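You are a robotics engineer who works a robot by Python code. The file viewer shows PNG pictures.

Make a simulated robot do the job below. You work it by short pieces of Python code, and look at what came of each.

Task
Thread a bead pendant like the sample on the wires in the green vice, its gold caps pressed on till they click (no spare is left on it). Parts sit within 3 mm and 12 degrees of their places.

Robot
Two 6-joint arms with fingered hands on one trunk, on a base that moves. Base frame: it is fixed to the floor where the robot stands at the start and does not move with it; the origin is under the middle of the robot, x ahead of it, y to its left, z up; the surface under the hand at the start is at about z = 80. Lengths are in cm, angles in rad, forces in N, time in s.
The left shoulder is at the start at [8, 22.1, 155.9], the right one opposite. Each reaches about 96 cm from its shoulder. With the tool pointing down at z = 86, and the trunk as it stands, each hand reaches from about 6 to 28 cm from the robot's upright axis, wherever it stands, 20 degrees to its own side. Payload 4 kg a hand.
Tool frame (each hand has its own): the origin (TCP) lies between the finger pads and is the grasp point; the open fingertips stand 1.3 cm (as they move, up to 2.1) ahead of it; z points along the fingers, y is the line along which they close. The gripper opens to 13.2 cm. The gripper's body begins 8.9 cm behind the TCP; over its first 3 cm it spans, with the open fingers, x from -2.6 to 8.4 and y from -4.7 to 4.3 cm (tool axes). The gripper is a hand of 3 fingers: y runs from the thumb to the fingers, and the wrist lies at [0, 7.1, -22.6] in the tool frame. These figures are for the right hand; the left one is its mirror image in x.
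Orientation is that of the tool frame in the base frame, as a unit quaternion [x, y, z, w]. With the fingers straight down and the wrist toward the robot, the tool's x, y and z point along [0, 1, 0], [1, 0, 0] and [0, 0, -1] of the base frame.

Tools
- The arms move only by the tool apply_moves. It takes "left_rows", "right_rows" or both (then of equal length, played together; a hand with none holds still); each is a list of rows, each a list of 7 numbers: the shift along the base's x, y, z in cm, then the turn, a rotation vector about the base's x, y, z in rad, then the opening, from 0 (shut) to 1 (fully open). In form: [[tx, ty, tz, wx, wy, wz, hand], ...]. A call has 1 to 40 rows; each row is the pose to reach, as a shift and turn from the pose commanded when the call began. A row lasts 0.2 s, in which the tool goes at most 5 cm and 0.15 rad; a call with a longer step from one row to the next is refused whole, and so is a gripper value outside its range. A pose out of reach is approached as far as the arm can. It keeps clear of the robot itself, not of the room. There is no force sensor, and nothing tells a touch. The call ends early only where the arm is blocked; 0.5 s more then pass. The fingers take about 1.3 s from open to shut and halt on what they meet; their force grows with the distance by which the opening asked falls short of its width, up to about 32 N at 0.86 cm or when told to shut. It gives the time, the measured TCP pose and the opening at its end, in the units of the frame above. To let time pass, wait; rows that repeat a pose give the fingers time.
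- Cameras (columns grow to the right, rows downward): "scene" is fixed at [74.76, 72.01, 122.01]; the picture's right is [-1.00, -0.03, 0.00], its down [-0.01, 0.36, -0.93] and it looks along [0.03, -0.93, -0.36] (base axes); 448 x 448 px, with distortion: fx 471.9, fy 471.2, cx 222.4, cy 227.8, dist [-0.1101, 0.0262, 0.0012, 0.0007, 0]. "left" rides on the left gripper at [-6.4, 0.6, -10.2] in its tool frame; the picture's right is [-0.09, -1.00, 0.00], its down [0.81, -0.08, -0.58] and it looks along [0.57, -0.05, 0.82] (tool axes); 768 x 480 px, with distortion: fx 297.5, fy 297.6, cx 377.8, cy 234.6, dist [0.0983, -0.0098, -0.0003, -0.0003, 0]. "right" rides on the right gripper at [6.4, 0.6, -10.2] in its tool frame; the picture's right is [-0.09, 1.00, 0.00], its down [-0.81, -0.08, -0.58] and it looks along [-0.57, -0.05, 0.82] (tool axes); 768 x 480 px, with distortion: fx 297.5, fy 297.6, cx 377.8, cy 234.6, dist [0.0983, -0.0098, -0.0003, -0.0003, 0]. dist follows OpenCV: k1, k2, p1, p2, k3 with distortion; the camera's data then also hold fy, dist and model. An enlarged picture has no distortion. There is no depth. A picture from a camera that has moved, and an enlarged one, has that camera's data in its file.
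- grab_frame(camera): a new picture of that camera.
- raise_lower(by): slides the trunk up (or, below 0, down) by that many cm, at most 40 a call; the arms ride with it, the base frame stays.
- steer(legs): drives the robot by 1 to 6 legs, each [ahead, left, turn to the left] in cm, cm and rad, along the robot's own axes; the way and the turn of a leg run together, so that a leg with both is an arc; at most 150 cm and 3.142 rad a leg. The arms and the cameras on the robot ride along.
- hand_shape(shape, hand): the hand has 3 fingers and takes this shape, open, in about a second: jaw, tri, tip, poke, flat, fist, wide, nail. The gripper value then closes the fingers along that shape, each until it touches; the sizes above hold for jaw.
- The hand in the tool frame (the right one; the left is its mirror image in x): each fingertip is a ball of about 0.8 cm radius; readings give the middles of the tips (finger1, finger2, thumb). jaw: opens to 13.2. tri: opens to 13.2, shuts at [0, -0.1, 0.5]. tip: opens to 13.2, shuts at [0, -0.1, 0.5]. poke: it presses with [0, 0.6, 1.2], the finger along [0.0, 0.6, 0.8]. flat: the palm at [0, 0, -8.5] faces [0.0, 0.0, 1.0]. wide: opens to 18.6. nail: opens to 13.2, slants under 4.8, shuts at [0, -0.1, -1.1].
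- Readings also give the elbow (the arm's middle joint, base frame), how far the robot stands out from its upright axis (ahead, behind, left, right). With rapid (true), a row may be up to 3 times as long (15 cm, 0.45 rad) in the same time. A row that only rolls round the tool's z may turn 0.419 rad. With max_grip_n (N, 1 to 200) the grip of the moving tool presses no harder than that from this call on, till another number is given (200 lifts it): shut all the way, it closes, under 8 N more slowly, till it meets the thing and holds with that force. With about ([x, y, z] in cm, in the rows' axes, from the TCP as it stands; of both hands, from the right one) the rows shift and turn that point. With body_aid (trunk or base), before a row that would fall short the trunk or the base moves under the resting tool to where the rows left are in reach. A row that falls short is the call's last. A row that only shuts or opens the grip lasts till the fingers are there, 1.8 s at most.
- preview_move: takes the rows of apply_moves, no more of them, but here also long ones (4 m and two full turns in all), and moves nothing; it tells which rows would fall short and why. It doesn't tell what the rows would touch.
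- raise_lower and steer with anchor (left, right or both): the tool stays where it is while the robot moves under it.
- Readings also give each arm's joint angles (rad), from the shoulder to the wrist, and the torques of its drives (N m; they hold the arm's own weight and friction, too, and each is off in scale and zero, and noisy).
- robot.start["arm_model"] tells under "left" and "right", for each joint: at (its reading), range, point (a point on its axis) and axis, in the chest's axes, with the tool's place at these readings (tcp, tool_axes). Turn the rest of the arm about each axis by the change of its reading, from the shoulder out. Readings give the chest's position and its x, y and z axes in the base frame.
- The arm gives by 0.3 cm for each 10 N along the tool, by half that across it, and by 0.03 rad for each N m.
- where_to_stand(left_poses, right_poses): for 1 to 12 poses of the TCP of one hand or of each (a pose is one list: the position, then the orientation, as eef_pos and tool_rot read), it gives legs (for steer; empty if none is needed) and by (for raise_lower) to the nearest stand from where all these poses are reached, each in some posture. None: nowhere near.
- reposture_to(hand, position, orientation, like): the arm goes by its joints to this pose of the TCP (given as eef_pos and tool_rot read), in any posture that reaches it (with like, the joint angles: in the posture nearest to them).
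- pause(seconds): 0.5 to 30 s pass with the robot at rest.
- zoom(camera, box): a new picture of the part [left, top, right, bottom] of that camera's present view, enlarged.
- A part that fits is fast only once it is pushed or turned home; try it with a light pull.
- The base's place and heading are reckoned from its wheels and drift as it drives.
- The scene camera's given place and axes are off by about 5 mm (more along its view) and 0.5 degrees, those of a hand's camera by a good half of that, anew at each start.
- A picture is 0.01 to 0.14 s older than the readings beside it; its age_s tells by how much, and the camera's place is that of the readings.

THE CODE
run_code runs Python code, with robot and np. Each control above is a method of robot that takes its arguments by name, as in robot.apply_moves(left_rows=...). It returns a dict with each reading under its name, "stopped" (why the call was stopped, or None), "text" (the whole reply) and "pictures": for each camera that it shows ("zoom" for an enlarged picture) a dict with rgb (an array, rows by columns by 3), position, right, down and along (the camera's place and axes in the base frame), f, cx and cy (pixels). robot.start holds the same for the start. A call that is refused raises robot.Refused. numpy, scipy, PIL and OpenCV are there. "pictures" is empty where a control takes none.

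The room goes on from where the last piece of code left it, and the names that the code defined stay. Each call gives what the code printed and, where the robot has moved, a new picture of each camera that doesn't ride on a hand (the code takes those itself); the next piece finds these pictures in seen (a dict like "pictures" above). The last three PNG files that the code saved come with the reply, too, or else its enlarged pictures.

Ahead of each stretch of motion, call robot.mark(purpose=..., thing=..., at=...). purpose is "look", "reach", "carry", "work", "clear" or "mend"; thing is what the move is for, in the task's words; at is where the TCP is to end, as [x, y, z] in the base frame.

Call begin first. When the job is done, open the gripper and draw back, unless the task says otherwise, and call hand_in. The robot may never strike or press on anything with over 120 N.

Request:
begin()

```text
The code runs in /workdir/runs/start0.
t: 0.0
left_eef_pos: [65.77, 18.02, 101.47]
left_tool_rot: [0.708, 0.707, 0.0, 0.0]
left_finger_gap: 13.19
left_shape: jaw
left_fingertips: [[-1.2, 7.42, 0.52], [1.21, 7.38, 0.49], [-0.05, -7.48, 0.34]]
left_joint angles: [-0.063, 0.948, 0.0, 0.353, 0.044, -1.995, 0.066]
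left_joint torques: [0.31, 17.56, -0.67, 6.78, 0.09, -0.37, -0.01]
left_elbow: [40.7, 19.81, 137.01]
right_eef_pos: [60.14, -22.04, 94.22]
right_tool_rot: [0.707, 0.707, -0.001, -0.001]
right_finger_gap: 13.18
right_shape: jaw
right_fingertips: [[1.19, 7.37, 0.57], [-1.12, 7.35, 0.53], [0.02, -7.58, 0.46]]
right_joint angles: [0.0, 0.677, 0.0, 0.646, 0.0, -2.019, 0.0]
right_joint torques: [0.31, 22.23, -0.14, 7.23, -0.29, -0.38, -0.12]
right_elbow: [34.46, -21.96, 129.2]
trunk travel left (down, up): [-81.2, 2.8]
robot x, y, heading: [0.21, 0.17, -0.001]
stands out: [78.6, 29.0, 29.7, 29.3]
chest position: [0.51, -0.02, 155.9]
chest axes: [[1.0, 0.0, -0.0038], [0.0, 1.0, 0.0001], [0.0038, -0.0001, 1.0]]
at 0 s; pictures: scene
```

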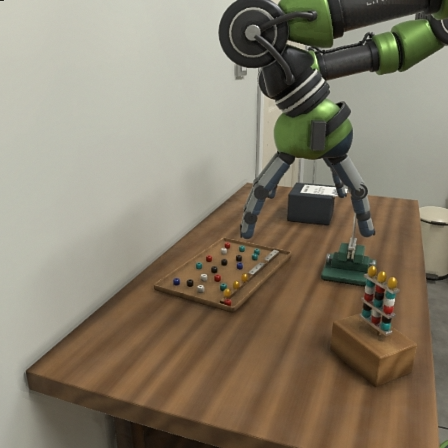

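```python
import json, cv2
from PIL import Image
print(robot.start.keys())
print(robot.start['text'] if 'text' in robot.start else '')
print(json.dumps(robot.start['arm_model'])[:3000])
def save(p,name): Image.fromarray(p['rgb']).save(name)
L=robot.grab_frame(camera='left'); R=robot.grab_frame(camera='right')
for k,v in L['pictures']['left'].items():
    if k!='rgb': print(k,v)
for k,v in R['pictures']['right'].items():
    if k!='rgb': print(k,v)
save(L['pictures']['left'],'l0.png'); save(R['pictures']['right'],'r0.png')
z=robot.zoom(camera='scene',box=[140,170,440,400]); save(z['pictures']['zoom'],'z0.png')
print({k:v for k,v in z['pictures']['zoom'].items() if k!='rgb'}, z['pictures']['zoom']['rgb'].shape)
```

```text
dict_keys(['stopped', 'text', 't', 'left_eef_pos', 'left_tool_rot', 'left_finger_gap', 'left_shape', 'left_fingertips', 'left_joint angles', 'left_joint torques', 'left_elbow', 'right_eef_pos', 'right_tool_rot', 'right_finger_gap', 'right_shape', 'right_fingertips', 'right_joint angles', 'right_joint torques', 'right_elbow', 'trunk travel left (down, up)', 'robot x, y, heading', 'stands out', 'chest position', 'chest axes', 'pictures', 'arm_model'])
t: 0.0
left_eef_pos: [65.77, 18.02, 101.47]
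left_tool_rot: [0.708, 0.707, 0.0, 0.0]
left_finger_gap: 13.19
left_shape: jaw
left_fingertips: [[-1.2, 7.42, 0.52], [1.21, 7.38, 0.49], [-0.05, -7.48, 0.34]]
left_joint angles: [-0.063, 0.948, 0.0, 0.353, 0.044, -1.995, 0.066]
left_joint torques: [0.31, 17.56, -0.67, 6.78, 0.09, -0.37, -0.01]
left_elbow: [40.7, 19.81, 137.01]
right_eef_pos: [60.14, -22.04, 94.22]
right_tool_rot: [0.707, 0.707, -0.001, -0.001]
right_finger_gap: 13.18
right_shape: jaw
right_fingertips: [[1.19, 7.37, 0.57], [-1.12, 7.35, 0.53], [0.02, -7.58, 0.46]]
right_joint angles: [0.0, 0.677, 0.0, 0.646, 0.0, -2.019, 0.0]
right_joint torques: [0.31, 22.23, -0.14, 7.23, -0.29, -0.38, -0.12]
right_elbow: [34.46, -21.96, 129.2]
trunk travel left (down, up): [-81.2, 2.8]
robot x, y, heading: [0.21, 0.17, -0.001]
stands out: [78.6, 29.0, 29.7, 29.3]
chest position: [0.51, -0.02, 155.9]
chest axes: [[1.0, 0.0, -0.0038], [0.0, 1.0, 0.0001], [0.0038, -0.0001, 1.0]]
{"left": {"at": [-0.06318, 0.94754, 0.0, 0.35186, 0.04433, -1.99421, 0.06685], "range": [[-1.8675, 1.8675], [-1.15192, 2.16421], [0.0, 0.0], [0.03491, 2.56563], [-2.86234, 2.86234], [-2.00713, 2.00713], [-3.00197, 3.00197]], "point": [[7.36, 22.1, 10.4], [7.4, 22.1, 0.04], [16.54, 21.52, -6.49], [40.07, 20.04, -18.64], [49.61, 19.43, -25.19], [71.99, 18.02, -31.34], [67.52, 18.02, -36.73]], "axis": [[-0.0038, 0.0001, 1.0], [-0.0632, -0.998, -0.0001], [0.0, 0.0, 0.0], [-0.0632, -0.998, -0.0001], [-0.9625, 0.0609, 0.2643], [-0.0514, -0.9978, 0.0427], [0.6382, 0.0, 0.7699]], "slides": [false, false, false, false, false, false, false], "tcp": [65.06, 18.01, -53.94], "tool_axes": [[0.0001, 1.0, -0.0001], [1.0, 0.0, 0.006], [0.006, -0.0001, -1.0]]}, "right": {"at": [0.0, 0.67789, 0.0, 0.64577, 0.0, -2.01917, 0.0], "range": [[-1.8675, 1.8675], [-1.15192,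 2.16421], [0.0, 0.0], [0.03491, 2.56563], [-2.86234, 2.86234], [-2.00713, 2.00713], [-3.00197, 3.00197]], "point": [[7.36, -22.06, 10.41], [7.4, -22.06, 0.05], [14.49, -22.06, -8.69], [33.98, -22.07, -26.68], [43.68, -22.07, -33.0], [66.26, -22.07, -38.6], [61.79, -22.07, -43.99]], "axis": [[0.0038, -0.0001, -1.0], [0.0, -1.0, 0.0001], [0.0, 0.0, 0.0], [0.0, -1.0, 0.0001], [0.9705, -0.0001, -0.2409], [0.0, -1.0, 0.0002], [-0.6379, -0.0001, -0.7701]], "slides": [false, false, false, false, false, false, false], "tcp": [59.33, -22.07, -61.21], "tool_axes": [[0.0, 1.0, -0.0002], [1.0, 0.0, 0.0064], [0.0064, -0.0002, -1.0]]}}
position [ 66.46  11.48 111.66]
right [-0.9957 -0.0926  0.0024]
down [-0.0744  0.8156  0.5738]
along [-0.0551  0.5712 -0.819 ]
f 297.5
cx 377.8
cy 234.6
fy 297.6
dist [ 0.0983 -0.0098 -0.0003 -0.0003  0.    ]
model radial
age_s 0.027
position [ 60.66 -15.85 104.45]
right [ 9.958e-01 -9.140e-02 -7.000e-04]
down [-0.0744 -0.8151  0.5746]
along [-0.0532 -0.5721 -0.8184]
f 297.5
cx 377.8
cy 234.6
fy 297.6
dist [ 0.0983 -0.0098 -0.0003 -0.0003  0.    ]
model radial
age_s 0.05
{'position': array([ 74.76,  72.01, 122.01]), 'right': array([-0.9996, -0.0278,  0.    ]), 'down': array([-0.0099,  0.3562, -0.9344]), 'along': array([ 0.026 , -0.934 , -0.3563]), 'f': 683.1, 'cx': 121.4, 'cy': 137.6, 'age_s': 0.044} (448, 448, 3)
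at 0 s; pictures: l0.png, r0.png, z0.png
```

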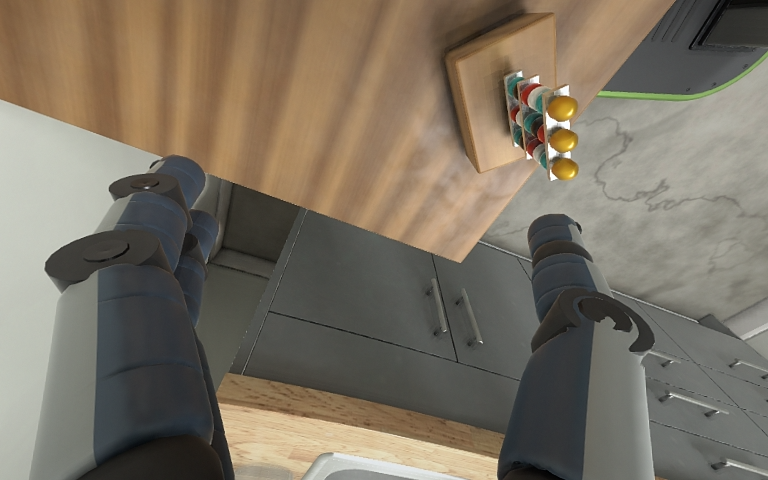

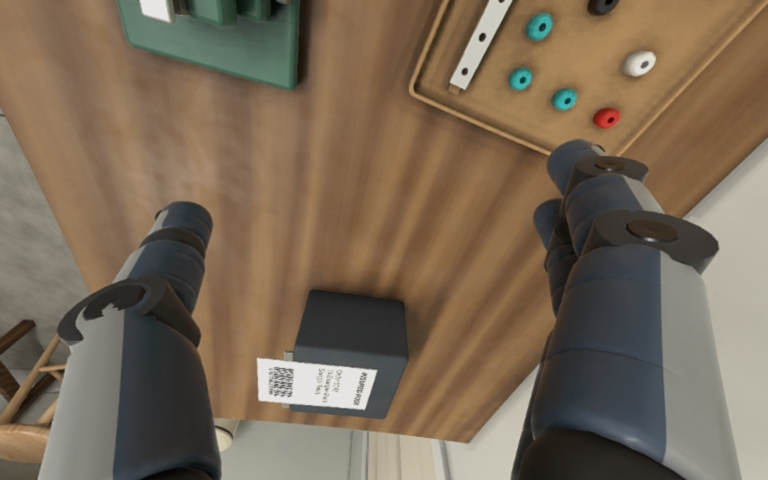

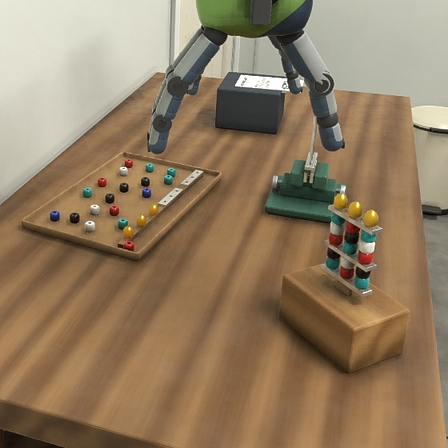

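```python
def zoom(cam,box,name=None):
    z=robot.zoom(camera=cam,box=box)['pictures']['zoom']
    if name: save(z,name)
    return z
zs=zoom('scene',[340,258,420,338],'zs.png')
zv=zoom('scene',[310,210,390,290],'zv.png')
zl=zoom('left',[470,60,610,190],'zl.png')
print(zl['rgb'].shape)
```

```text
(480, 768, 3)
at 0 s; pictures: zs.png, zv.png, zl.png
```

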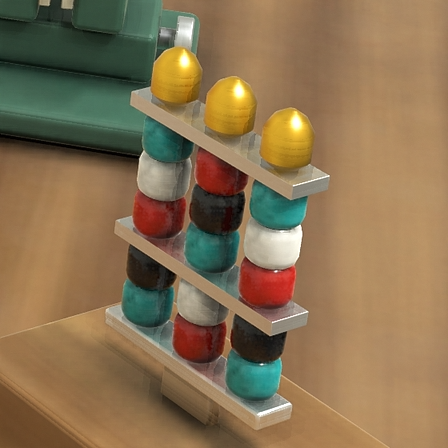

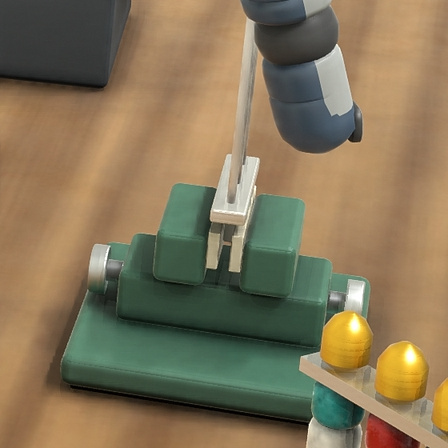

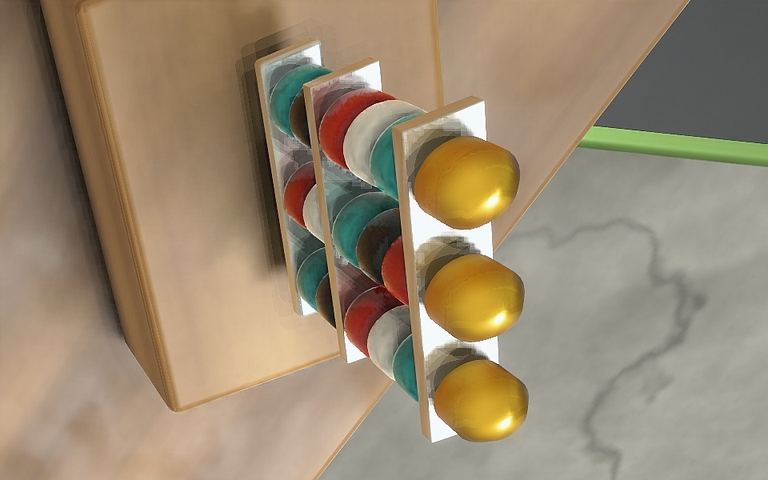

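```python
zt=zoom('scene',[150,200,300,350],'zt.png')
zt2=zoom('scene',[215,235,295,315],'zt2.png')
zt3=zoom('scene',[165,235,245,315],'zt3.png')
```

```text
at 0 s; pictures: zt.png, zt2.png, zt3.png
```

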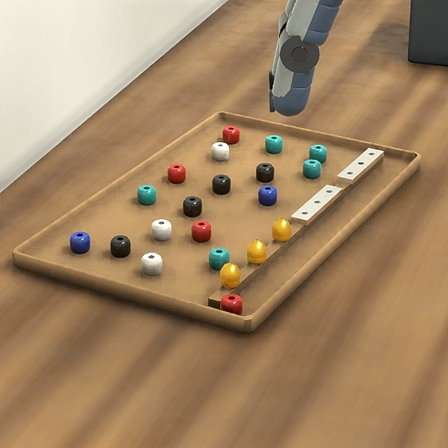

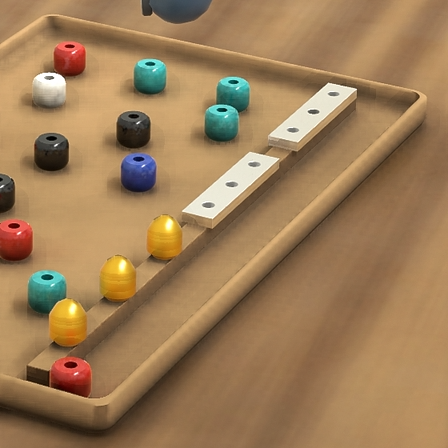

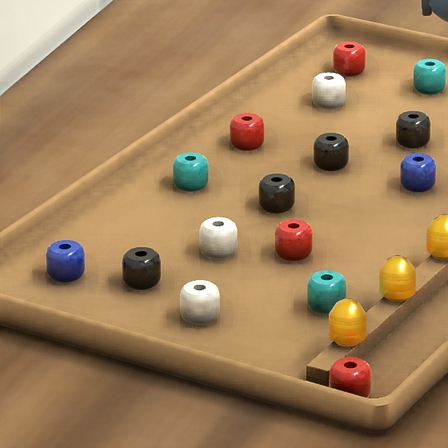

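```python
from scipy.spatial.transform import Rotation as Rot
from scipy.optimize import least_squares
np.set_printoptions(precision=3,suppress=True,linewidth=160)
def camR(p):
    M=np.array([p['right'],p['down'],p['along']],float)
    U,_,Vt=np.linalg.svd(M); return U@Vt
def ray(p,uv):
    uv=np.array(uv,float)
    if 'dist' in p and p['dist'] is not None:
        K=np.array([[p['f'],0,p['cx']],[0,p.get('fy',p['f']),p['cy']],[0,0,1]])
        n=cv2.undistortPointsIter(uv.reshape(1,1,2),K,np.array(p['dist'],float),None,None,(3,50,1e-9)).ravel()
    else: n=(uv-[p['cx'],p['cy']])/p['f']
    d=camR(p).T@np.array([n[0],n[1],1]); return np.array(p['position'],float),d/np.linalg.norm(d)
def proj(p,X):
    X=np.atleast_2d(np.array(X,float)); c=(X-p['position'])@camR(p).T
    if 'dist' in p and p['dist'] is not None:
        K=np.array([[p['f'],0,p['cx']],[0,p.get('fy',p['f']),p['cy']],[0,0,1]])
        uv=cv2.projectPoints(c,np.zeros(3),np.zeros(3),K,np.array(p['dist'],float))[0].reshape(-1,2)
    else: uv=c[:,:2]/c[:,2:]*p['f']+[p['cx'],p['cy']]
    return uv.squeeze()
def onz(p,uv,z):
    o,d=ray(p,uv); return o+d*(z-o[2])/d[2]
def tri(obs):
    A=np.zeros((3,3));b=np.zeros(3);rs=[ray(p,uv) for p,uv in obs]
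    for o,d in rs:
        M=np.eye(3)-np.outer(d,d);A+=M;b+=M@o
    X=np.linalg.solve(A,b)
    return X,[float(np.linalg.norm(np.cross(X-o,d))) for o,d in rs]
S0=robot.start['pictures']['scene']; r0=R['pictures']['right']; l0=L['pictures']['left']
print('red',tri([(zt2,(69,45)),(r0,(611,120))]))
print('teal',tri([(zt2,(150,63)),(r0,(568,101))]))
print('teal',tri([(zt2,(233,81)),(r0,(522,80))]))
print('teal',tri([(zt2,(222,109)),(r0,(542,28))]))
print('white',tri([(zt2,(48,77)),(r0,(644,65))]))
print('barhole',tri([(zt2,(334,94)),(r0,(465,71))]))
print('barhole',tri([(zt2,(313,112)),(r0,(482,37))]))
for a,b in [((176,75),(468,182)),((230,106),(475,297)),((287,138),(482,400))]: print('cap',tri([(zs,a),(zl,b)]))
for uv in [(27,375),(248,184),(419,200),(437,440),(345,447)]: print('table',onz(S0,uv,80))
for uv in [(13,254),(220,113),(421,154),(249,320)]: print('tray',onz(zt,uv,81.2))
for uv in [(62,360),(370,280),(310,400)]: print('vice',onz(zv,uv,81))
zr=zoom('right',[400,0,680,175],'zr.png')
zr2=zoom('right',[100,0,320,137],'zr2.png')
zv2=zoom('scene',[315,180,395,260],'zv2.png')
```

```text
red (array([ 76.278, -23.42 ,  81.965]), [0.08098325480472185, 0.08098325480470327])
teal (array([ 73.105, -21.796,  81.937]), [0.07323444694798457, 0.07323444694795285])
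teal (array([ 69.902, -20.15 ,  81.913]), [0.1253642489881738, 0.12536424898816276])
teal (array([ 70.437, -17.532,  81.92 ]), [0.10200509767793627, 0.10200509767792498])
white (array([ 77.011, -20.3  ,  81.921]), [0.09956531487303985, 0.09956531487305788])
barhole (array([ 66.149, -19.186,  81.873]), [0.09177802565646954, 0.09177802565648671])
barhole (array([ 67.029, -17.528,  81.849]), [0.11919588429747228, 0.11919588429745043])
cap (array([56.116, 14.604, 94.062]), [0.006028119240580075, 0.0060281192405654835])
cap (array([55.25 , 16.249, 94.04 ]), [0.008871797953086801, 0.008871797953089887])
cap (array([54.38 , 17.894, 94.033]), [0.011270136618962779, 0.011270136618967056])
table [103.508  20.337  80.   ]
table [ 70.488 -79.087  80.   ]
table [ 19.045 -63.483  80.   ]
table [50.83  30.798 80.   ]
table [61.899 31.715 80.   ]
tray [89.504 -4.759 81.2  ]
tray [ 77.249 -28.334  81.2  ]
tray [ 62.518 -20.869  81.2  ]
tray [74.819  2.784 81.2  ]
vice [ 57.886 -10.321  81.   ]
vice [ 45.097 -17.405  81.   ]
vice [49.895 -7.495 81.   ]
at 0 s; pictures: zr.png, zr2.png, zv2.png
```

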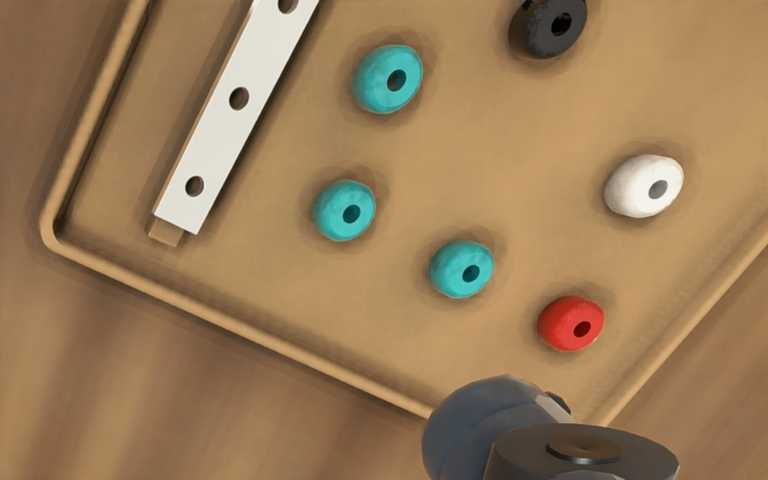

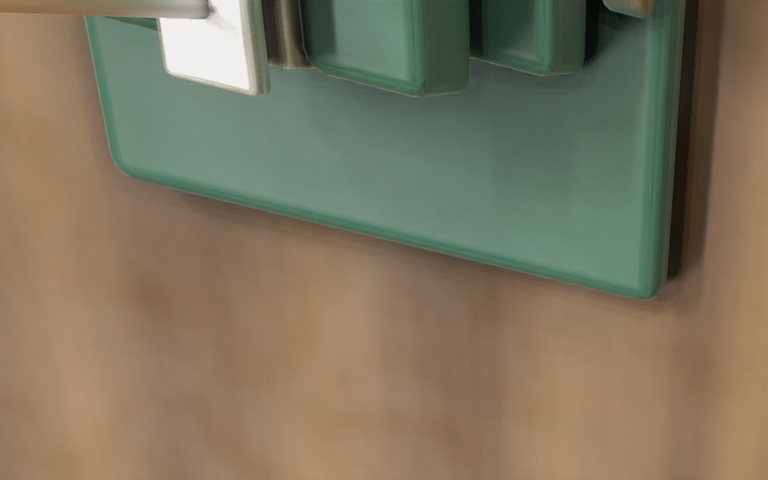

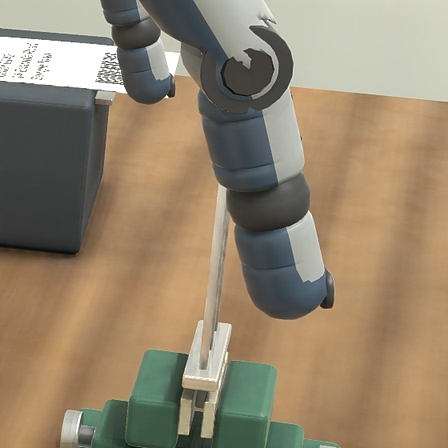

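```python
beads0={'R1':(zt2,(69,45)),'W1':(zt2,(48,77)),'T1':(zt2,(150,63)),'T2':(zt2,(233,81)),'T3':(zt2,(222,109)),'K1':(zt2,(133,116)),'K2':(zt2,(51,138)),'B1':(zt2,(139,159)),
'R2':(zt3,(247,119)),'T4':(zt3,(190,158)),'K3':(zt3,(276,179)),'W2':(zt3,(218,224)),'R3':(zt3,(294,226)),'B2':(zt3,(65,247)),'K4':(zt3,(141,254)),'W3':(zt3,(200,287)),'T5':(zt3,(327,277)),'R4':(zt3,(351,364))}
P0={k:onz(p,uv,81.93) for k,(p,uv) in beads0.items()}
for k,v in P0.items(): print(k,v)
for uv in [(334,94),(313,112),(292,130),(254,164),(231,184),(208,205)]: print('hole',onz(zt2,uv,81.86))
for uv in [(164,238),(118,279),(68,323)]: print('cap',onz(zt2,uv,82.3))
print('ledge end',onz(zt2,(28,366),81.55),onz(zt2,(48,371),81.55))
print('rim',onz(zt2,(100,405),81.5),onz(zt2,(0,372),81.5),onz(zt2,(420,97),81.5))
print('bar corner',tri([(zv,(226,156)),(zr2,(255,92))]),tri([(zv,(259,158)),(zr2,(165,72))]))
print('base edge',[onz(l0,uv,z) for z in (15,30) for uv in [(600,95),(690,98),(730,85),(765,55)]])
print('table edge',[onz(l0,uv,80) for uv in [(462,262),(600,92),(675,0),(0,99)]],[onz(r0,uv,80) for uv in [(0,108),(80,295),(470,443)]])
zz=zoom('scene',[0,300,148,448],'za.png'); zz=zoom('left',[560,0,768,130],'zb.png'); zz=zoom('right',[240,340,390,430],'zc.png')
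```

```text
R1 [ 76.342 -23.639  81.93 ]
W1 [ 77.091 -20.441  81.93 ]
T1 [ 73.163 -21.918  81.93 ]
T2 [ 70.009 -20.254  81.93 ]
T3 [ 70.525 -17.623  81.93 ]
K1 [ 73.847 -16.897  81.93 ]
K2 [ 76.839 -14.869  81.93 ]
B1 [ 73.65  -13.169  81.93 ]
R2 [ 79.971 -16.457  81.93 ]
T4 [ 81.826 -13.025  81.93 ]
K3 [ 78.674 -11.382  81.93 ]
W2 [80.486 -7.817 81.93 ]
R3 [77.904 -7.738 81.93 ]
B2 [85.47  -5.977 81.93 ]
K4 [82.893 -5.543 81.93 ]
W3 [80.775 -3.288 81.93 ]
T5 [76.692 -4.091 81.93 ]
R4 [75.813  1.548 81.93 ]
hole [ 66.228 -19.287  81.86 ]
hole [ 67.137 -17.601  81.86 ]
hole [ 68.018 -15.966  81.86 ]
hole [ 69.551 -13.014  81.86 ]
hole [ 70.436 -11.353  81.86 ]
hole [71.294 -9.668 81.86 ]
cap [72.872 -6.257 82.3  ]
cap [74.398 -3.314 82.3  ]
cap [75.954 -0.352 82.3  ]
ledge end [77.157  1.04  81.55 ] [76.533  1.329 81.55 ]
rim [74.925  3.226 81.5  ] [78.006  1.344 81.5  ] [ 62.897 -19.913  81.5  ]
bar corner (array([ 51.364, -15.474,  86.85 ]), [0.16301080929877293, 0.16301080929876083]) (array([ 50.279, -15.149,  86.912]), [0.13988764833917952, 0.1398876483391764])
base edge [array([ 1.25 , 24.692, 15.   ]), array([-22.989,  24.372,  15.   ]), array([-30.679,  20.897,  15.   ]), array([-33.53 ,  14.094,  15.   ]), array([11.37 , 22.642, 30.   ]), array([-9.108, 22.371, 30.   ]), array([-15.605,  19.436,  30.   ]), array([-18.013,  13.688,  30.   ])]
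table edge [array([52.347, 37.096, 80.   ]), array([45.239, 15.566, 80.   ]), array([43.239,  9.151, 80.   ]), array([99.526, 21.842, 80.   ])] [array([ 33.444, -19.62 ,  80.   ]), array([ 26.569, -37.925,  80.   ]), array([ 71.424, -80.11 ,  80.   ])]
at 0 s; pictures: za.png, zb.png, zc.png
```

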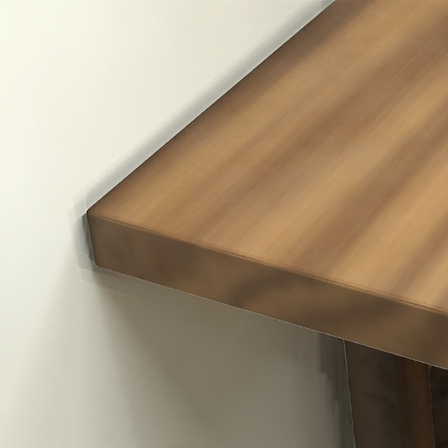

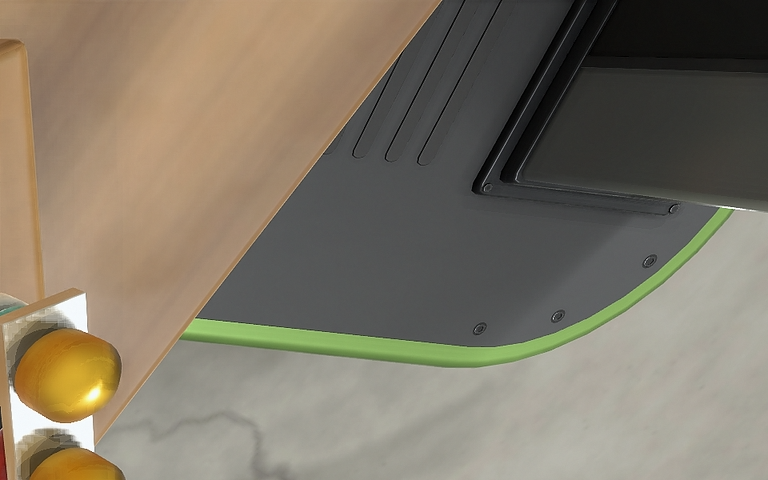

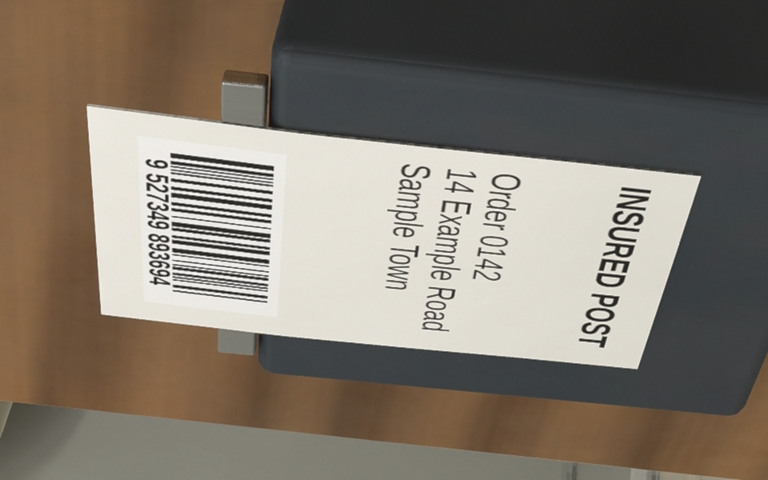

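```python
AM=robot.start['arm_model']
def fk(side,q):
    m=AM[side]; T=np.eye(4); pts=[]
    for i in range(7):
        a=np.array(m['axis'][i],float); p=np.array(m['point'][i],float)
        pts.append(T[:3,:3]@p+T[:3,3])
        if np.linalg.norm(a)<0.5: continue
        Rm=Rot.from_rotvec(a/np.linalg.norm(a)*(q[i]-m['at'][i])).as_matrix()
        Ti=np.eye(4);Ti[:3,:3]=Rm;Ti[:3,3]=p-Rm@p; T=T@Ti
    return T[:3,:3]@np.array(m['tcp'])+T[:3,3], T[:3,:3]@np.array(m['tool_axes']).T, np.array(pts)
def Rdown(yawdeg):
    a=np.radians(yawdeg); y=np.array([np.cos(a),np.sin(a),0]); z=np.array([0,0,-1.]); return np.column_stack([np.cross(y,z),y,z])
def ik(side,pos,Rm,chest,q0,head=0):
    H=Rot.from_euler('z',head).as_matrix()
    pos=H.T@(np.array(pos)-chest); Rm=H.T@Rm
    idx=[0,1,3,4,5,6]; rg=np.array(AM[side]['range'])[idx]
    def f(x):
        q=np.zeros(7);q[idx]=x;p,Rr,_=fk(side,q)
        return np.r_[p-pos,30*Rot.from_matrix(Rr@Rm.T).as_rotvec()]
    s=least_squares(f,np.clip(np.array(q0)[idx],rg[:,0]+1e-3,rg[:,1]-1e-3),bounds=(rg[:,0],rg[:,1]))
    q=np.zeros(7);q[idx]=s.x
    return q,np.linalg.norm(s.fun),fk(side,q)[2]@H.T+chest
for sx,sy,dz in [(14,0,-14),(16,3,-14),(12,3,-20),(18,4,-12)]:
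    chest=np.array([0.5+sx,sy,155.9+dz]); print('---',sx,sy,dz)
    for nm,pos,yaw in [('wire',(51.5,-13,95),162),('wirelow',(51.5,-13,88),162),('W3',(80.8,-3.3,81.5),152),('T4',(81.8,-13,81.5),152),('T4b',(81.8,-13,81.5),120),('R4',(75.8,1.5,81.5),110),('R1',(76.3,-23.6,81.5),152),('bar',(67,-17.6,81.5),152)]:
        q,e,pts=ik('right',pos,Rdown(yaw),chest,[0,0.7,0,1.0,-0.3,-0.7,2.3])
        print(nm,q,round(e,2),'elbow',pts[3])
zz=zoom('scene',[100,348,300,448],'za.png')
```

```text
--- 14 0 -14
wire [ 0.219 -0.546  0.     2.421  0.289 -1.112  3.002] 14.32 elbow [  6.178 -18.547 107.87 ]
wirelow [ 0.186 -0.542  0.     2.225  0.297 -0.933  3.002] 13.52 elbow [  6.2   -19.099 107.807]
W3 [-0.16   0.839  0.     0.035  0.649 -0.068  3.002] 17.29 elbow [ 52.027 -17.217 119.817]
T4 [-0.006  0.874  0.     0.035  0.509 -0.188  3.002] 14.98 elbow [ 53.173 -21.898 120.903]
T4b [-0.267  0.981  0.     0.035  2.321  1.031  1.757] 1.88 elbow [ 54.071 -13.293 124.368]
R4 [-0.533  0.988  0.     0.035  2.423  1.286  2.057] 0.93 elbow [ 50.736  -5.091 124.586]
R1 [ 0.22   0.218  0.     1.306  0.266 -0.782  3.002] 13.54 elbow [ 33.569 -24.652 106.199]
bar [ 0.2   -0.095  0.     1.655  0.31  -0.791  3.002] 15.66 elbow [ 22.267 -22.117 104.256]
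--- 16 3 -14
wire [ 0.272 -0.588  0.     2.465  0.263 -1.133  3.002] 11.91 elbow [  7.03  -14.328 108.573]
wirelow [ 0.239 -0.588  0.     2.27   0.266 -0.948  3.002] 11.23 elbow [  6.887 -14.897 108.57 ]
W3 [-0.114  0.832  0.     0.035  0.608 -0.114  3.002] 17.3 elbow [ 54.082 -15.627 119.629]
T4 [ 0.101  0.394  0.     0.98   0.354 -0.629  3.002] 16.6 elbow [ 41.851 -20.871 108.852]
T4b [-0.227  0.966  0.     0.035  2.318  1.026  1.724] 3.75 elbow [ 56.136 -11.629 123.878]
R4 [-0.508  0.969  0.     0.035  2.415  1.297  2.036] 3.14 elbow [ 52.861  -2.981 123.959]
R1 [ 0.269  0.163  0.     1.397  0.24  -0.825  3.002] 12.1 elbow [ 33.53  -21.684 105.599]
bar [ 0.255 -0.144  0.     1.726  0.283 -0.826  3.002] 13.93 elbow [ 22.468 -18.661 104.283]
--- 12 3 -20
wire [ 0.24  -0.397  0.     2.522  0.23  -1.36   3.002] 13.58 elbow [  9.337 -16.457  99.858]
wirelow [ 0.228 -0.456  0.     2.356  0.25  -1.149  3.002] 12.66 elbow [  7.277 -16.116 100.553]
W3 [-0.082  0.953  0.     0.035  0.545 -0.269  3.002] 18.51 elbow [ 52.624 -16.372 117.433]
T4 [ 0.093  0.517  0.     0.982  0.31  -0.766  3.002] 17.59 elbow [ 41.755 -21.108 105.304]
T4b [-0.211  1.07   0.     0.035  2.362  1.085  1.626] 3.48 elbow [ 53.913 -11.802 121.41 ]
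R4 [-0.475  1.07   0.     0.035  2.425  1.355  1.943] 3.14 elbow [ 50.843  -3.195 121.396]
R1 [ 0.247  0.279  0.     1.421  0.207 -0.965  3.002] 13.22 elbow [ 33.577 -22.487 100.99 ]
bar [ 0.232 -0.029  0.     1.783  0.244 -0.994  3.002] 15.28 elbow [ 22.67  -19.692  98.361]
--- 18 4 -12
wire [ 0.29  -0.647  0.     2.448  0.254 -1.069  3.002] 10.56 elbow [  7.25  -12.47  111.672]
wirelow [ 0.255 -0.634  0.     2.245  0.256 -0.887  3.002] 9.99 elbow [  7.474 -13.233 111.421]
W3 [-0.112  0.79   0.     0.035  0.617 -0.073  3.002] 16.83 elbow [ 55.121 -14.806 120.36 ]
T4 [ 0.12   0.312  0.     1.055  0.351 -0.614  3.002] 15.88 elbow [ 41.042 -19.883 109.477]
T4b [-0.219  0.926  0.     0.035  2.299  1.002  1.749] 4.29 elbow [ 57.455 -11.066 124.551]
R4 [-0.511  0.928  0.     0.035  2.408  1.279  2.063] 3.72 elbow [ 54.149  -2.269 124.621]
R1 [ 0.291  0.116  0.     1.404  0.24  -0.788  3.002] 11.18 elbow [ 33.81  -20.394 107.167]
bar [ 0.278 -0.188  0.     1.718  0.282 -0.781  3.002] 12.85 elbow [ 22.879 -17.169 106.386]
at 0 s; pictures: za.png
```

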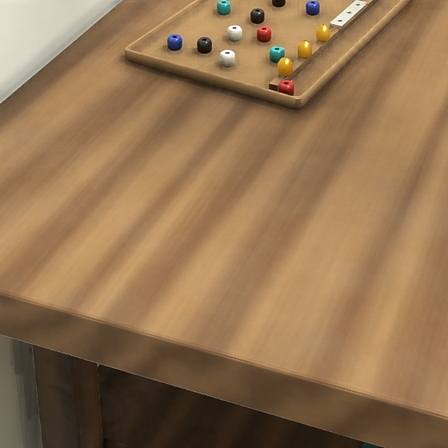

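```python
for sx,sy,dz in [(8,0,-26),(14,0,-14),(12,3,-20),(7,5,-24)]:
    chest=np.array([0.5+sx,sy,155.9+dz]); print('---',sx,sy,dz)
    for nm,pos,yaw in [('wire',(51.5,-13,95),162),('wirelow',(51.5,-13,88),162),('W3',(80.8,-3.3,81.5),152),('T4',(81.8,-13,81.5),152),('T4b',(81.8,-13,81.5),120),('R4',(75.8,1.5,81.5),110),('R1',(76.3,-23.6,81.5),152),('bar',(67,-17.6,81.5),152)]:
        q,e,pts=ik('right',pos,Rdown(yaw),chest,[0,0.7,0,1.0,-0.3,-0.7,-2.3])
        print(nm,q,round(e,2),'elbow',pts[3])
zz=zoom('scene',[110,398,260,448],'za.png')
zz2=zoom('scene',[348,348,448,448],'zb.png')
for uv in [(370,444)]:
    o,d=ray(zz,uv)
    for z in (70,60,40,20,0): print(o+d*(z-o[2])/d[2])
def pose(pos,yaw): return list(map(float,pos))+Rot.from_matrix(Rdown(yaw)).as_quat().tolist()
w=robot.where_to_stand(right_poses=[pose((51.5,-13,97),162),pose((51.5,-13,88),162),pose((80.8,-3.3,81.5),152),pose((81.8,-13,81.5),152),pose((75.8,1.5,81.5),130),pose((76.3,-23.6,81.5),152)])
print(w['text'])
```

```text
--- 8 0 -26
wire [-0.372  0.082  0.     2.395 -0.44  -1.875 -2.72 ] 0.0 elbow [ 22.438 -19.574  92.909]
wirelow [-0.373 -0.056  0.     2.293 -0.42  -1.657 -2.619] 0.0 elbow [ 17.631 -21.451  92.299]
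W3 [-0.361  0.744  0.     0.906 -0.542 -1.203 -2.211] 0.0 elbow [ 42.378 -12.118 105.03 ]
T4 [-0.205  0.676  0.     1.027 -0.461 -1.175 -2.385] 0.0 elbow [ 41.884 -16.686 103.175]
T4b [-0.239  0.812  0.     0.78  -0.674 -1.409 -1.807] 0.0 elbow [ 44.963 -15.    107.005]
R4 [-0.485  0.851  0.     0.707 -0.691 -1.65  -1.461] 0.0 elbow [ 43.157  -7.764 108.187]
R1 [-0.033  0.464  0.     1.386 -0.345 -1.243 -2.612] 0.0 elbow [ 36.177 -21.403  98.179]
bar [-0.172  0.234  0.     1.729 -0.412 -1.397 -2.529] 0.0 elbow [ 28.231 -19.948  94.391]
--- 14 0 -14
wire [-0.459 -0.277  0.     2.334 -0.464 -1.526 -2.476] 0.0 elbow [ 16.138 -24.988 104.812]
wirelow [-0.459 -0.332  0.     2.165 -0.48  -1.327 -2.373] 0.0 elbow [ 14.315 -25.892 105.224]
W3 [-0.398  0.579  0.     0.845 -0.617 -1.034 -2.038] 0.0 elbow [ 43.857 -12.881 112.716]
T4 [-0.228  0.497  0.     0.981 -0.529 -0.987 -2.241] 0.0 elbow [ 42.7   -17.282 110.877]
T4b [-0.264  0.638  0.     0.741 -0.71  -1.261 -1.648] 0.0 elbow [ 46.516 -15.447 114.178]
R4 [-0.532  0.712  0.     0.607 -0.685 -1.496 -1.273] 0.0 elbow [ 45.606  -8.178 116.138]
R1 [-0.037  0.273  0.     1.322 -0.392 -1.007 -2.506] 0.0 elbow [ 35.792 -21.557 106.911]
bar [-0.199  0.035  0.     1.627 -0.466 -1.135 -2.371] 0.0 elbow [ 27.032 -21.067 104.618]
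--- 12 3 -20
wire [-0.321 -0.166  0.     2.437 -0.393 -1.673 -2.669] 0.0 elbow [ 17.721 -19.844  98.325]
wirelow [-0.322 -0.267  0.     2.295 -0.394 -1.448 -2.576] 0.0 elbow [ 14.124 -21.043  98.752]
W3 [-0.337  0.571  0.     1.035 -0.542 -1.153 -2.208] 0.0 elbow [ 42.167 -11.315 106.536]
T4 [-0.168  0.521  0.     1.119 -0.455 -1.101 -2.39 ] 0.0 elbow [ 41.657 -15.411 105.384]
T4b [-0.206  0.637  0.     0.922 -0.673 -1.362 -1.812] 0.0 elbow [ 44.829 -13.874 108.154]
R4 [-0.472  0.653  0.     0.894 -0.692 -1.634 -1.464] 0.0 elbow [ 42.994  -7.347 108.555]
R1 [ 0.024  0.329  0.     1.416 -0.325 -1.126 -2.631] 0.0 elbow [ 35.739 -19.45  101.745]
bar [-0.117  0.085  0.     1.742 -0.395 -1.252 -2.523] 0.0 elbow [ 26.97  -18.256  98.932]
--- 7 5 -24
wire [-0.207  0.026  0.     2.383 -0.332 -1.773 -2.796] 0.0 elbow [ 19.728 -16.088  94.577]
wirelow [-0.207 -0.099  0.     2.27  -0.325 -1.547 -2.719] 0.0 elbow [ 15.132 -17.052  94.255]
W3 [-0.279  0.722  0.     0.887 -0.516 -1.127 -2.265] 0.0 elbow [ 41.563  -9.446 106.414]
T4 [-0.121  0.683  0.     0.957 -0.43  -1.082 -2.437] 0.0 elbow [ 41.429 -13.844 105.363]
T4b [-0.16   0.824  0.     0.699 -0.671 -1.305 -1.826] 0.0 elbow [ 44.704 -12.281 109.37 ]
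R4 [-0.408  0.798  0.     0.749 -0.695 -1.592 -1.512] 0.0 elbow [ 42.069  -5.375 108.578]
R1 [ 0.058  0.487  0.     1.29  -0.299 -1.146 -2.677] 0.0 elbow [ 35.879 -18.287 100.655]
bar [-0.061  0.231  0.     1.673 -0.355 -1.303 -2.605] 0.0 elbow [ 27.289 -16.324  96.356]
[74.538 24.747 70.   ]
[74.495 15.66  60.   ]
[74.41  -2.515 40.   ]
[ 74.325 -20.689  20.   ]
[ 74.24  -38.864   0.   ]
legs: [[7.5, -7.5, 0.0], [0.0, 0.0, 0.524]]
by: -20.0
at 0 s; pictures: scene, za.png, zb.png
```

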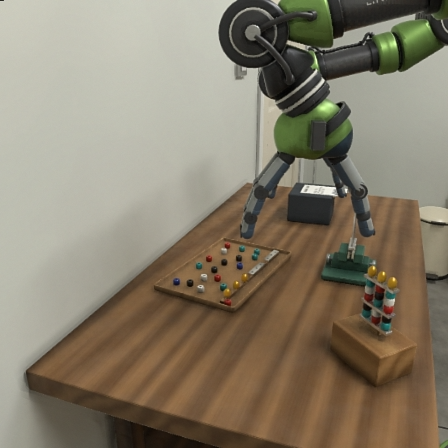

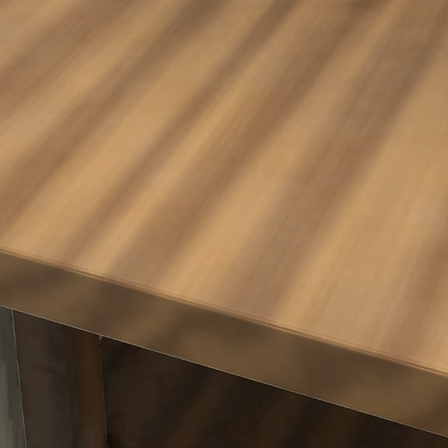

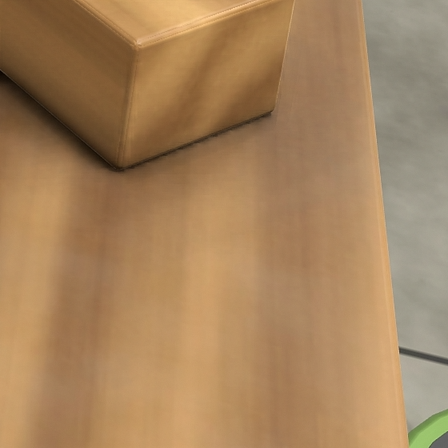

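```python
chest=np.array([9,4,134.9])
for nm,pos,yaw in [('wirehi',(51.5,-13,99),162),('wire',(51.5,-13,95),162),('wirelow',(51.5,-13,88),162),('W3',(80.8,-3.3,81.5),152),('T4',(81.8,-13,81.5),152),('T4b',(81.8,-13,81.5),120),('R4',(75.8,1.5,81.5),110),('R4',(75.8,1.5,81.5),62),('R1',(76.3,-23.6,81.5),152),('bar',(67,-17.6,81.5),152)]:
    q,e,pts=ik('right',pos,Rdown(yaw),chest,[0,0.7,0,1.0,-0.3,-0.7,-2.3])
    print(nm,q,round(e,2),'elbow',pts[3])
Wc=np.array([51.5,-13,91.])
def leftpose(az,dist,zc,tilt):
    a=np.radians(az); C=np.array([Wc[0]+dist*np.cos(a),Wc[1]+dist*np.sin(a),zc])
    Rm=Rdown(az+180-90)@Rot.from_euler('y',np.radians(tilt)).as_matrix()
    return C-Rm@np.array([-6.4,0.6,-10.2]),Rm,C
for az,dist,zc,tilt in [(122,27,100,20),(122,27,99,10),(125,26,98,15),(115,26,98,15)]:
    p,Rm,C=leftpose(az,dist,zc,tilt)
    for ch in (chest,np.array([9,4,155.9])):
        q,e,pts=ik('left',p,Rm,ch,[-0.3,0,0,2,0.3,-1.2,2.3])
        print(az,dist,zc,tilt,'tcp',p,'q',q,round(e,2),'elbow',pts[3],'wrist',pts[5])
    cam=dict(l0); cam['position']=C; cam['right']=Rm@[-0.09,-1,0]; cam['down']=Rm@[0.81,-0.08,-0.58]; cam['along']=Rm@[0.57,-0.05,0.82]
    print(proj(cam,[[51.5,-13,86.9],[51.5,-13,95],[51.5,-13,98]]),'thumb',p+Rm@[0,-7.5,0.5],'fing',p+Rm@[0,7.5,0.5])
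```

```text
wirehi [-0.251  0.019  0.     2.431 -0.362 -1.821 -2.783] 0.0 elbow [ 20.923 -16.949  97.543]
wire [-0.251 -0.065  0.     2.373 -0.353 -1.688 -2.732] 0.0 elbow [ 17.86  -17.734  97.284]
wirelow [-0.251 -0.17   0.     2.243 -0.353 -1.466 -2.65 ] 0.0 elbow [ 14.016 -18.719  97.335]
W3 [-0.302  0.685  0.     0.866 -0.541 -1.088 -2.21 ] 0.0 elbow [ 41.972 -10.131 108.413]
T4 [-0.141  0.638  0.     0.95  -0.453 -1.043 -2.391] 0.0 elbow [ 41.632 -14.499 107.171]
T4b [-0.179  0.781  0.     0.691 -0.683 -1.278 -1.777] 0.0 elbow [ 45.126 -12.879 111.097]
R4 [-0.432  0.773  0.     0.706 -0.694 -1.556 -1.451] 0.0 elbow [ 42.749  -5.967 110.858]
R4 [-0.39   1.037  0.     0.211 -0.431 -1.764 -0.663] 1.92 elbow [ 48.1    -5.046 119.242]
R1 [ 0.041  0.434  0.     1.287 -0.318 -1.098 -2.641] 0.0 elbow [ 35.712 -18.862 102.586]
bar [-0.085  0.178  0.     1.654 -0.377 -1.245 -2.555] 0.0 elbow [ 26.889 -17.184  98.753]
122 27 100 20 tcp [42.737  2.157 92.604] q [ 0.366 -1.005  0.     2.546  0.799 -0.769  3.002] 21.7 elbow [-11.176  15.514 111.53 ] wrist [ 20.668  27.692 106.848]
122 27 100 20 tcp [42.737  2.157 92.604] q [-0.92  -0.299  0.     1.827  2.427  1.214  1.756] 0.0 elbow [ 12.04   32.012 118.973] wrist [ 32.66    4.951 113.805]
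[[358.952 280.788]
 [351.719 371.003]
 [348.069 415.513]] thumb [49.188  5.986 92.134] fing [36.467 -1.963 92.134]
122 27 99 10 tcp [41.98   3.368 90.066] q [ 0.372 -0.991  0.     2.534  0.666 -0.787  3.002] 23.07 elbow [-10.802  15.443 111.128] wrist [ 20.963  27.84  106.482]
122 27 99 10 tcp [41.98   3.368 90.066] q [-0.091 -0.551  0.     1.661  0.812 -0.226  3.002] 20.29 elbow [  0.186  27.599 121.949] wrist [ 29.076  24.952 103.438]
[[353.61  347.705]
 [344.029 464.248]
 [338.57  529.509]] thumb [48.386  7.269 89.574] fing [35.665 -0.68  89.574]
125 26 98 15 tcp [42.139  1.416 89.804] q [ 0.387 -1.022  0.     2.505  0.758 -0.739  3.002] 23.57 elbow [-11.313  14.783 112.039] wrist [ 19.959  27.503 105.366]
125 26 98 15 tcp [42.139  1.416 89.804] q [-0.969 -0.224  0.     1.7    2.414  1.308  1.811] 0.0 elbow [ 13.92   29.925 118.527] wrist [ 33.007   2.141 111.596]
[[355.526 323.905]
 [346.317 436.71 ]
 [341.232 497.745]] thumb [48.356  5.611 89.321] fing [36.069 -2.992 89.321]
115 26 98 15 tcp [44.784  2.822 89.804] q [ 0.163 -0.781  0.     2.381  0.707 -0.739  3.002] 21.53 elbow [ -6.888  22.262 105.555] wrist [ 26.969  27.814 102.877]
115 26 98 15 tcp [44.784  2.822 89.804] q [-0.213 -0.428  0.     1.551  0.842 -0.188  3.002] 17.14 elbow [  4.711  28.664 120.201] wrist [ 33.317  22.474 102.1  ]
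[[355.526 323.905]
 [346.317 436.71 ]
 [341.232 497.745]] thumb [51.636  5.875 89.321] fing [38.041 -0.465 89.321]
at 0 s; pictures: none, as the robot has not moved
```

```python
from scipy.spatial.transform import Slerp
ST=dict(robot.start)
def upd(r):
    global ST
    for k,v in r.items():
        if k not in('pictures',): ST[k]=v
    return r
def cur(side): return np.array(ST[side+'_eef_pos'],float),Rot.from_quat(ST[side+'_tool_rot']).as_matrix()
def ease(n,a=0.25):
    t=(np.arange(n*20)+.5)/(n*20); v=np.minimum(1,np.minimum(t,1-t)/a); s=np.cumsum(v); s/=s[-1]; return s[19::20]
def row(p0,R0,p,Rm,g): return [*map(float,p-p0),*map(float,Rot.from_matrix(Rm@R0.T).as_rotvec()),float(g)]
def steps(rows):
    a=np.vstack([np.zeros(7),rows]); dp=np.linalg.norm(np.diff(a[:,:3],axis=0),axis=1)
    r=Rot.from_rotvec(a[:,3:6]); dr=(r[1:]*r[:-1].inv()).magnitude(); return dp.max(),dr.max()
pL,RL,C=leftpose(122,27,100,20)
print(ik('left',pL,RL,np.array([9,4,134.9]),[-0.9,0,0,2,-0.7,-1.2,-1.4])[:2])
pL0,RL0=cur('left'); pR0,RR0=cur('right')
pLt=pL-np.array([8.5,4,-21])
n=23; s=ease(n,0.18)
sl=Slerp([0,1],Rot.from_matrix([RL0,RL])); sr=Slerp([0,1],Rot.from_matrix([RR0,Rdown(150)]))
pRt=np.array([62.5,-22,97.])
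lrows=[];rrows=[]
for u in s:
    p=pL0+(pLt-pL0)*u
    lrows.append(row(pL0,RL0,p,sl(u).as_matrix(),1))
    p=pR0+(pRt-pR0)*u**1.5
    rrows.append(row(pR0,RR0,p,sr(u).as_matrix(),1))
print(steps(lrows),steps(rrows),lrows[-1],rrows[-1])
pv=robot.preview_move(left_rows=lrows,right_rows=rrows); print(pv['text'])
q=np.array(ST['left_joint angles'])
for u in s[::2]:
    p=pL0+(pLt-pL0)*u; Rm=sl(u).as_matrix()
    q,e,pts=ik('left',p,Rm,np.array([0.5,0,155.9]),q); print(q,round(e,2),'thumb',p+Rm@[0,-7.5,1.3],'f',p+Rm@[0,7.5,1.3])
```

```text
(array([-0.918, -0.198,  0.   ,  2.373, -0.669, -1.719, -1.798]), np.float64(3.412494396726163e-14))
(np.float64(2.0781353181326305), np.float64(0.13734893712220483)) (np.float64(0.2700597573217388), np.float64(0.13881182720616517)) [-31.533360214862782, -19.863444108850565, 12.134064185268016, 0.12853161562482357, -0.44944154324084334, -2.5478768051068164, 1.0] [2.3599999999999994, 0.03999999999999915, 2.780000000000001, 0.0037029584260959677, -0.0009922047198784353, 2.6179916072498486, 1.0]
left hand would fall short: row 2, 3, 4, 5, 6, 7, 8, 9, 10, 11, 12, 13, 14, 15, 16, 17, 18, 19, 20, 21, 22, 23 (row 2: joint 5 at its end (1 is at the shoulder); short by 0.8 cm and 0.052 rad; another posture of the arm reaches the last pose; with body_aid the robot looks for a place from which the rows are in reach)
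left fingertips at the last pose, as now bent (base frame): [[27.1, -5.0, 112.9], [28.3, -6.9, 113.8], [40.3, 2.0, 113.4]]
right fingertips at the last pose, as now bent (base frame): [[55.2, -19.4, 96.7], [56.4, -17.3, 96.7], [68.7, -25.8, 96.7]]
[-0.067  1.01   0.     0.211  0.033 -1.918  0.05 ] 0.08 thumb [ 58.073  18.027 100.226] f [ 73.071  17.761 100.269]
[-0.102  1.093  0.     0.035 -0.037 -1.833 -0.039] 1.42 thumb [ 56.572  17.991 100.68 ] f [ 71.402  15.774 101.059]
[-0.173  1.089  0.     0.035 -0.162 -1.841 -0.198] 4.79 thumb [ 54.066  17.846 101.578] f [ 67.863  12.037 102.539]
[-0.255  1.084  0.     0.035 -0.286 -1.834 -0.36 ] 8.54 thumb [ 51.84   17.464 102.617] f [ 63.525   8.175 104.085]
[-0.343  1.078  0.     0.035 -0.397 -1.814 -0.511] 12.32 thumb [ 50.043  16.722 103.741] f [ 58.744   4.639 105.551]
[-0.439  1.071  0.     0.035 -0.494 -1.784 -0.65 ] 16.05 thumb [ 48.56   15.519 104.963] f [ 53.627   1.538 106.924]
[-0.543  1.065  0.     0.035 -0.579 -1.748 -0.777] 19.68 thumb [ 47.251  13.787 106.286] f [ 48.308  -1.054 108.197]
[-0.655  1.06   0.     0.035 -0.652 -1.709 -0.895] 23.12 thumb [ 45.964  11.496 107.709] f [ 42.933  -3.1   109.371]
[-0.775  1.056  0.     0.035 -0.716 -1.668 -1.005] 26.32 thumb [ 44.545   8.662 109.221] f [ 37.656  -4.605 110.454]
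[-0.901  1.055  0.     0.035 -0.77  -1.625 -1.113] 29.2 thumb [ 42.85    5.343 110.804] f [ 32.627  -5.613 111.46 ]
[-0.994  1.058  0.     0.035 -0.802 -1.593 -1.194] 31.08 thumb [ 41.377   2.681 111.985] f [ 29.203  -6.081 112.156]
[-1.025  1.059  0.     0.035 -0.811 -1.582 -1.222] 31.66 thumb [ 40.833   1.754 112.382] f [ 28.112  -6.195 112.382]
at 0 s; pictures: scene
```

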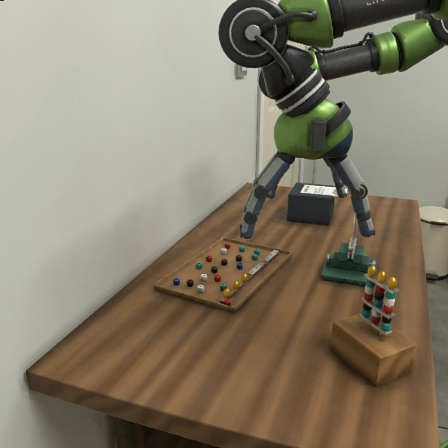

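```python
q0=np.array(ST['left_joint angles']); q1=ik('left',pL,RL,np.array([9,4,134.9]),[-0.9,0,0,2,-0.7,-1.2,-1.4])[0]
chR=np.array(ST['chest axes']).T; ch=np.array(ST['chest position'])
def fkw(side,q):
    p,Rm,pts=fk(side,q); return chR@p+ch,chR@Rm
pa,Ra=fkw('left',q0); print(pa,pL0)
n=25; s=ease(n,0.18); lrows=[];rrows=[]
for u in s:
    q=q0+(q1-q0)*u; q[5]=q0[5]+(q1[5]-q0[5])*u+0.12*np.sin(np.pi*u**0.6)
    p,Rm=fkw('left',q); p=p+(pL0-pa)*(1-u)+(pLt-fkw('left',q1)[0])*u
    lrows.append(row(pL0,RL0,p,Rm,1))
    print(p,'thumb',p+Rm@[0,-7.5,1.3],'f',p+Rm@[0,7.5,1.3])
    p=pR0+(pRt-pR0)*u**1.5
    rrows.append(row(pR0,RR0,p,sr(u).as_matrix(),1))
print(steps(lrows),steps(rrows))
pv=robot.preview_move(left_rows=lrows,right_rows=rrows); print(pv['text'])
```

```text
[ 65.414  18.003 101.775] [ 65.77  18.02 101.47]
[ 66.209  17.722 101.267] thumb [58.746 17.816 99.774] f [ 73.74   17.616 100.162]
[ 66.866  16.856 100.887] thumb [59.477 17.231 99.096] f [ 74.424  16.438 100.085]
[ 67.594  15.406 100.413] thumb [60.352 16.255 98.228] f [ 75.137  14.46  100.018]
[68.228 13.359 99.933] thumb [61.253 14.866 97.283] f [ 75.65   11.672 100.028]
[68.551 10.8   99.551] thumb [62.01  13.106 96.412] f [ 75.679   8.203 100.173]
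[68.414  8.214 99.355] thumb [62.429 11.296 95.801] f [ 75.091   4.722 100.436]
[67.851  5.72  99.325] thumb [62.519  9.516 95.438] f [ 73.942   1.395 100.783]
[66.9    3.363 99.437] thumb [62.307  7.799 95.294] f [ 72.293  -1.716 101.19 ]
[65.604  1.18  99.674] thumb [61.816  6.172 95.352] f [ 70.202  -4.557 101.642]
[ 64.001  -0.793 100.024] thumb [61.072  4.662 95.595] f [ 67.731  -7.086 102.126]
[ 62.134  -2.529 100.48 ] thumb [60.1    3.291 96.015] f [ 64.943  -9.265 102.639]
[ 60.045  -4.004 101.036] thumb [58.926  2.081 96.601] f [ 61.902 -11.069 103.177]
[ 57.779  -5.202 101.69 ] thumb [57.578  1.048 97.349] f [ 58.669 -12.477 103.743]
[ 55.376  -6.11  102.442] thumb [56.084  0.205 98.252] f [ 55.307 -13.481 104.343]
[ 52.878  -6.722 103.293] thumb [54.471 -0.436 99.307] f [ 51.874 -14.076 104.983]
[ 50.325  -7.035 104.247] thumb [ 52.768  -0.868 100.512] f [ 48.424 -14.266 105.672]
[ 47.755  -7.051 105.305] thumb [ 50.999  -1.087 101.863] f [ 45.01  -14.062 106.42 ]
[ 45.202  -6.776 106.472] thumb [ 49.193  -1.091 103.358] f [ 41.677 -13.479 107.239]
[ 42.7    -6.219 107.751] thumb [ 47.373  -0.879 104.995] f [ 38.468 -12.534 108.138]
[ 40.278  -5.391 109.146] thumb [ 45.565  -0.456 106.772] f [ 35.42  -11.251 109.128]
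[ 38.025  -4.341 110.616] thumb [ 43.838   0.154 108.631] f [ 32.64   -9.704 110.189]
[ 36.31   -3.336 111.875] thumb [ 42.494   0.779 110.21 ] f [ 30.565  -8.271 111.113]
[ 35.139  -2.534 112.82 ] thumb [ 41.558   1.297 111.387] f [ 29.169  -7.148 111.816]
[ 34.459  -2.02  113.406] thumb [ 41.009   1.637 112.113] f [ 28.368  -6.438 112.256]
[ 34.237  -1.843 113.604] thumb [ 40.828   1.754 112.358] f [ 28.107  -6.195 112.405]
(np.float64(2.915273797434463), np.float64(0.1449906871601653)) (np.float64(0.24477051463358113), np.float64(0.12770704458785162))
every row is in reach
left fingertips at the last pose, as now bent (base frame): [[27.1, -5.0, 113.0], [28.3, -6.9, 113.8], [40.3, 2.0, 113.4]]
right fingertips at the last pose, as now bent (base frame): [[55.2, -19.4, 96.7], [56.4, -17.3, 96.7], [68.7, -25.8, 96.7]]
at 0 s; pictures: scene
```

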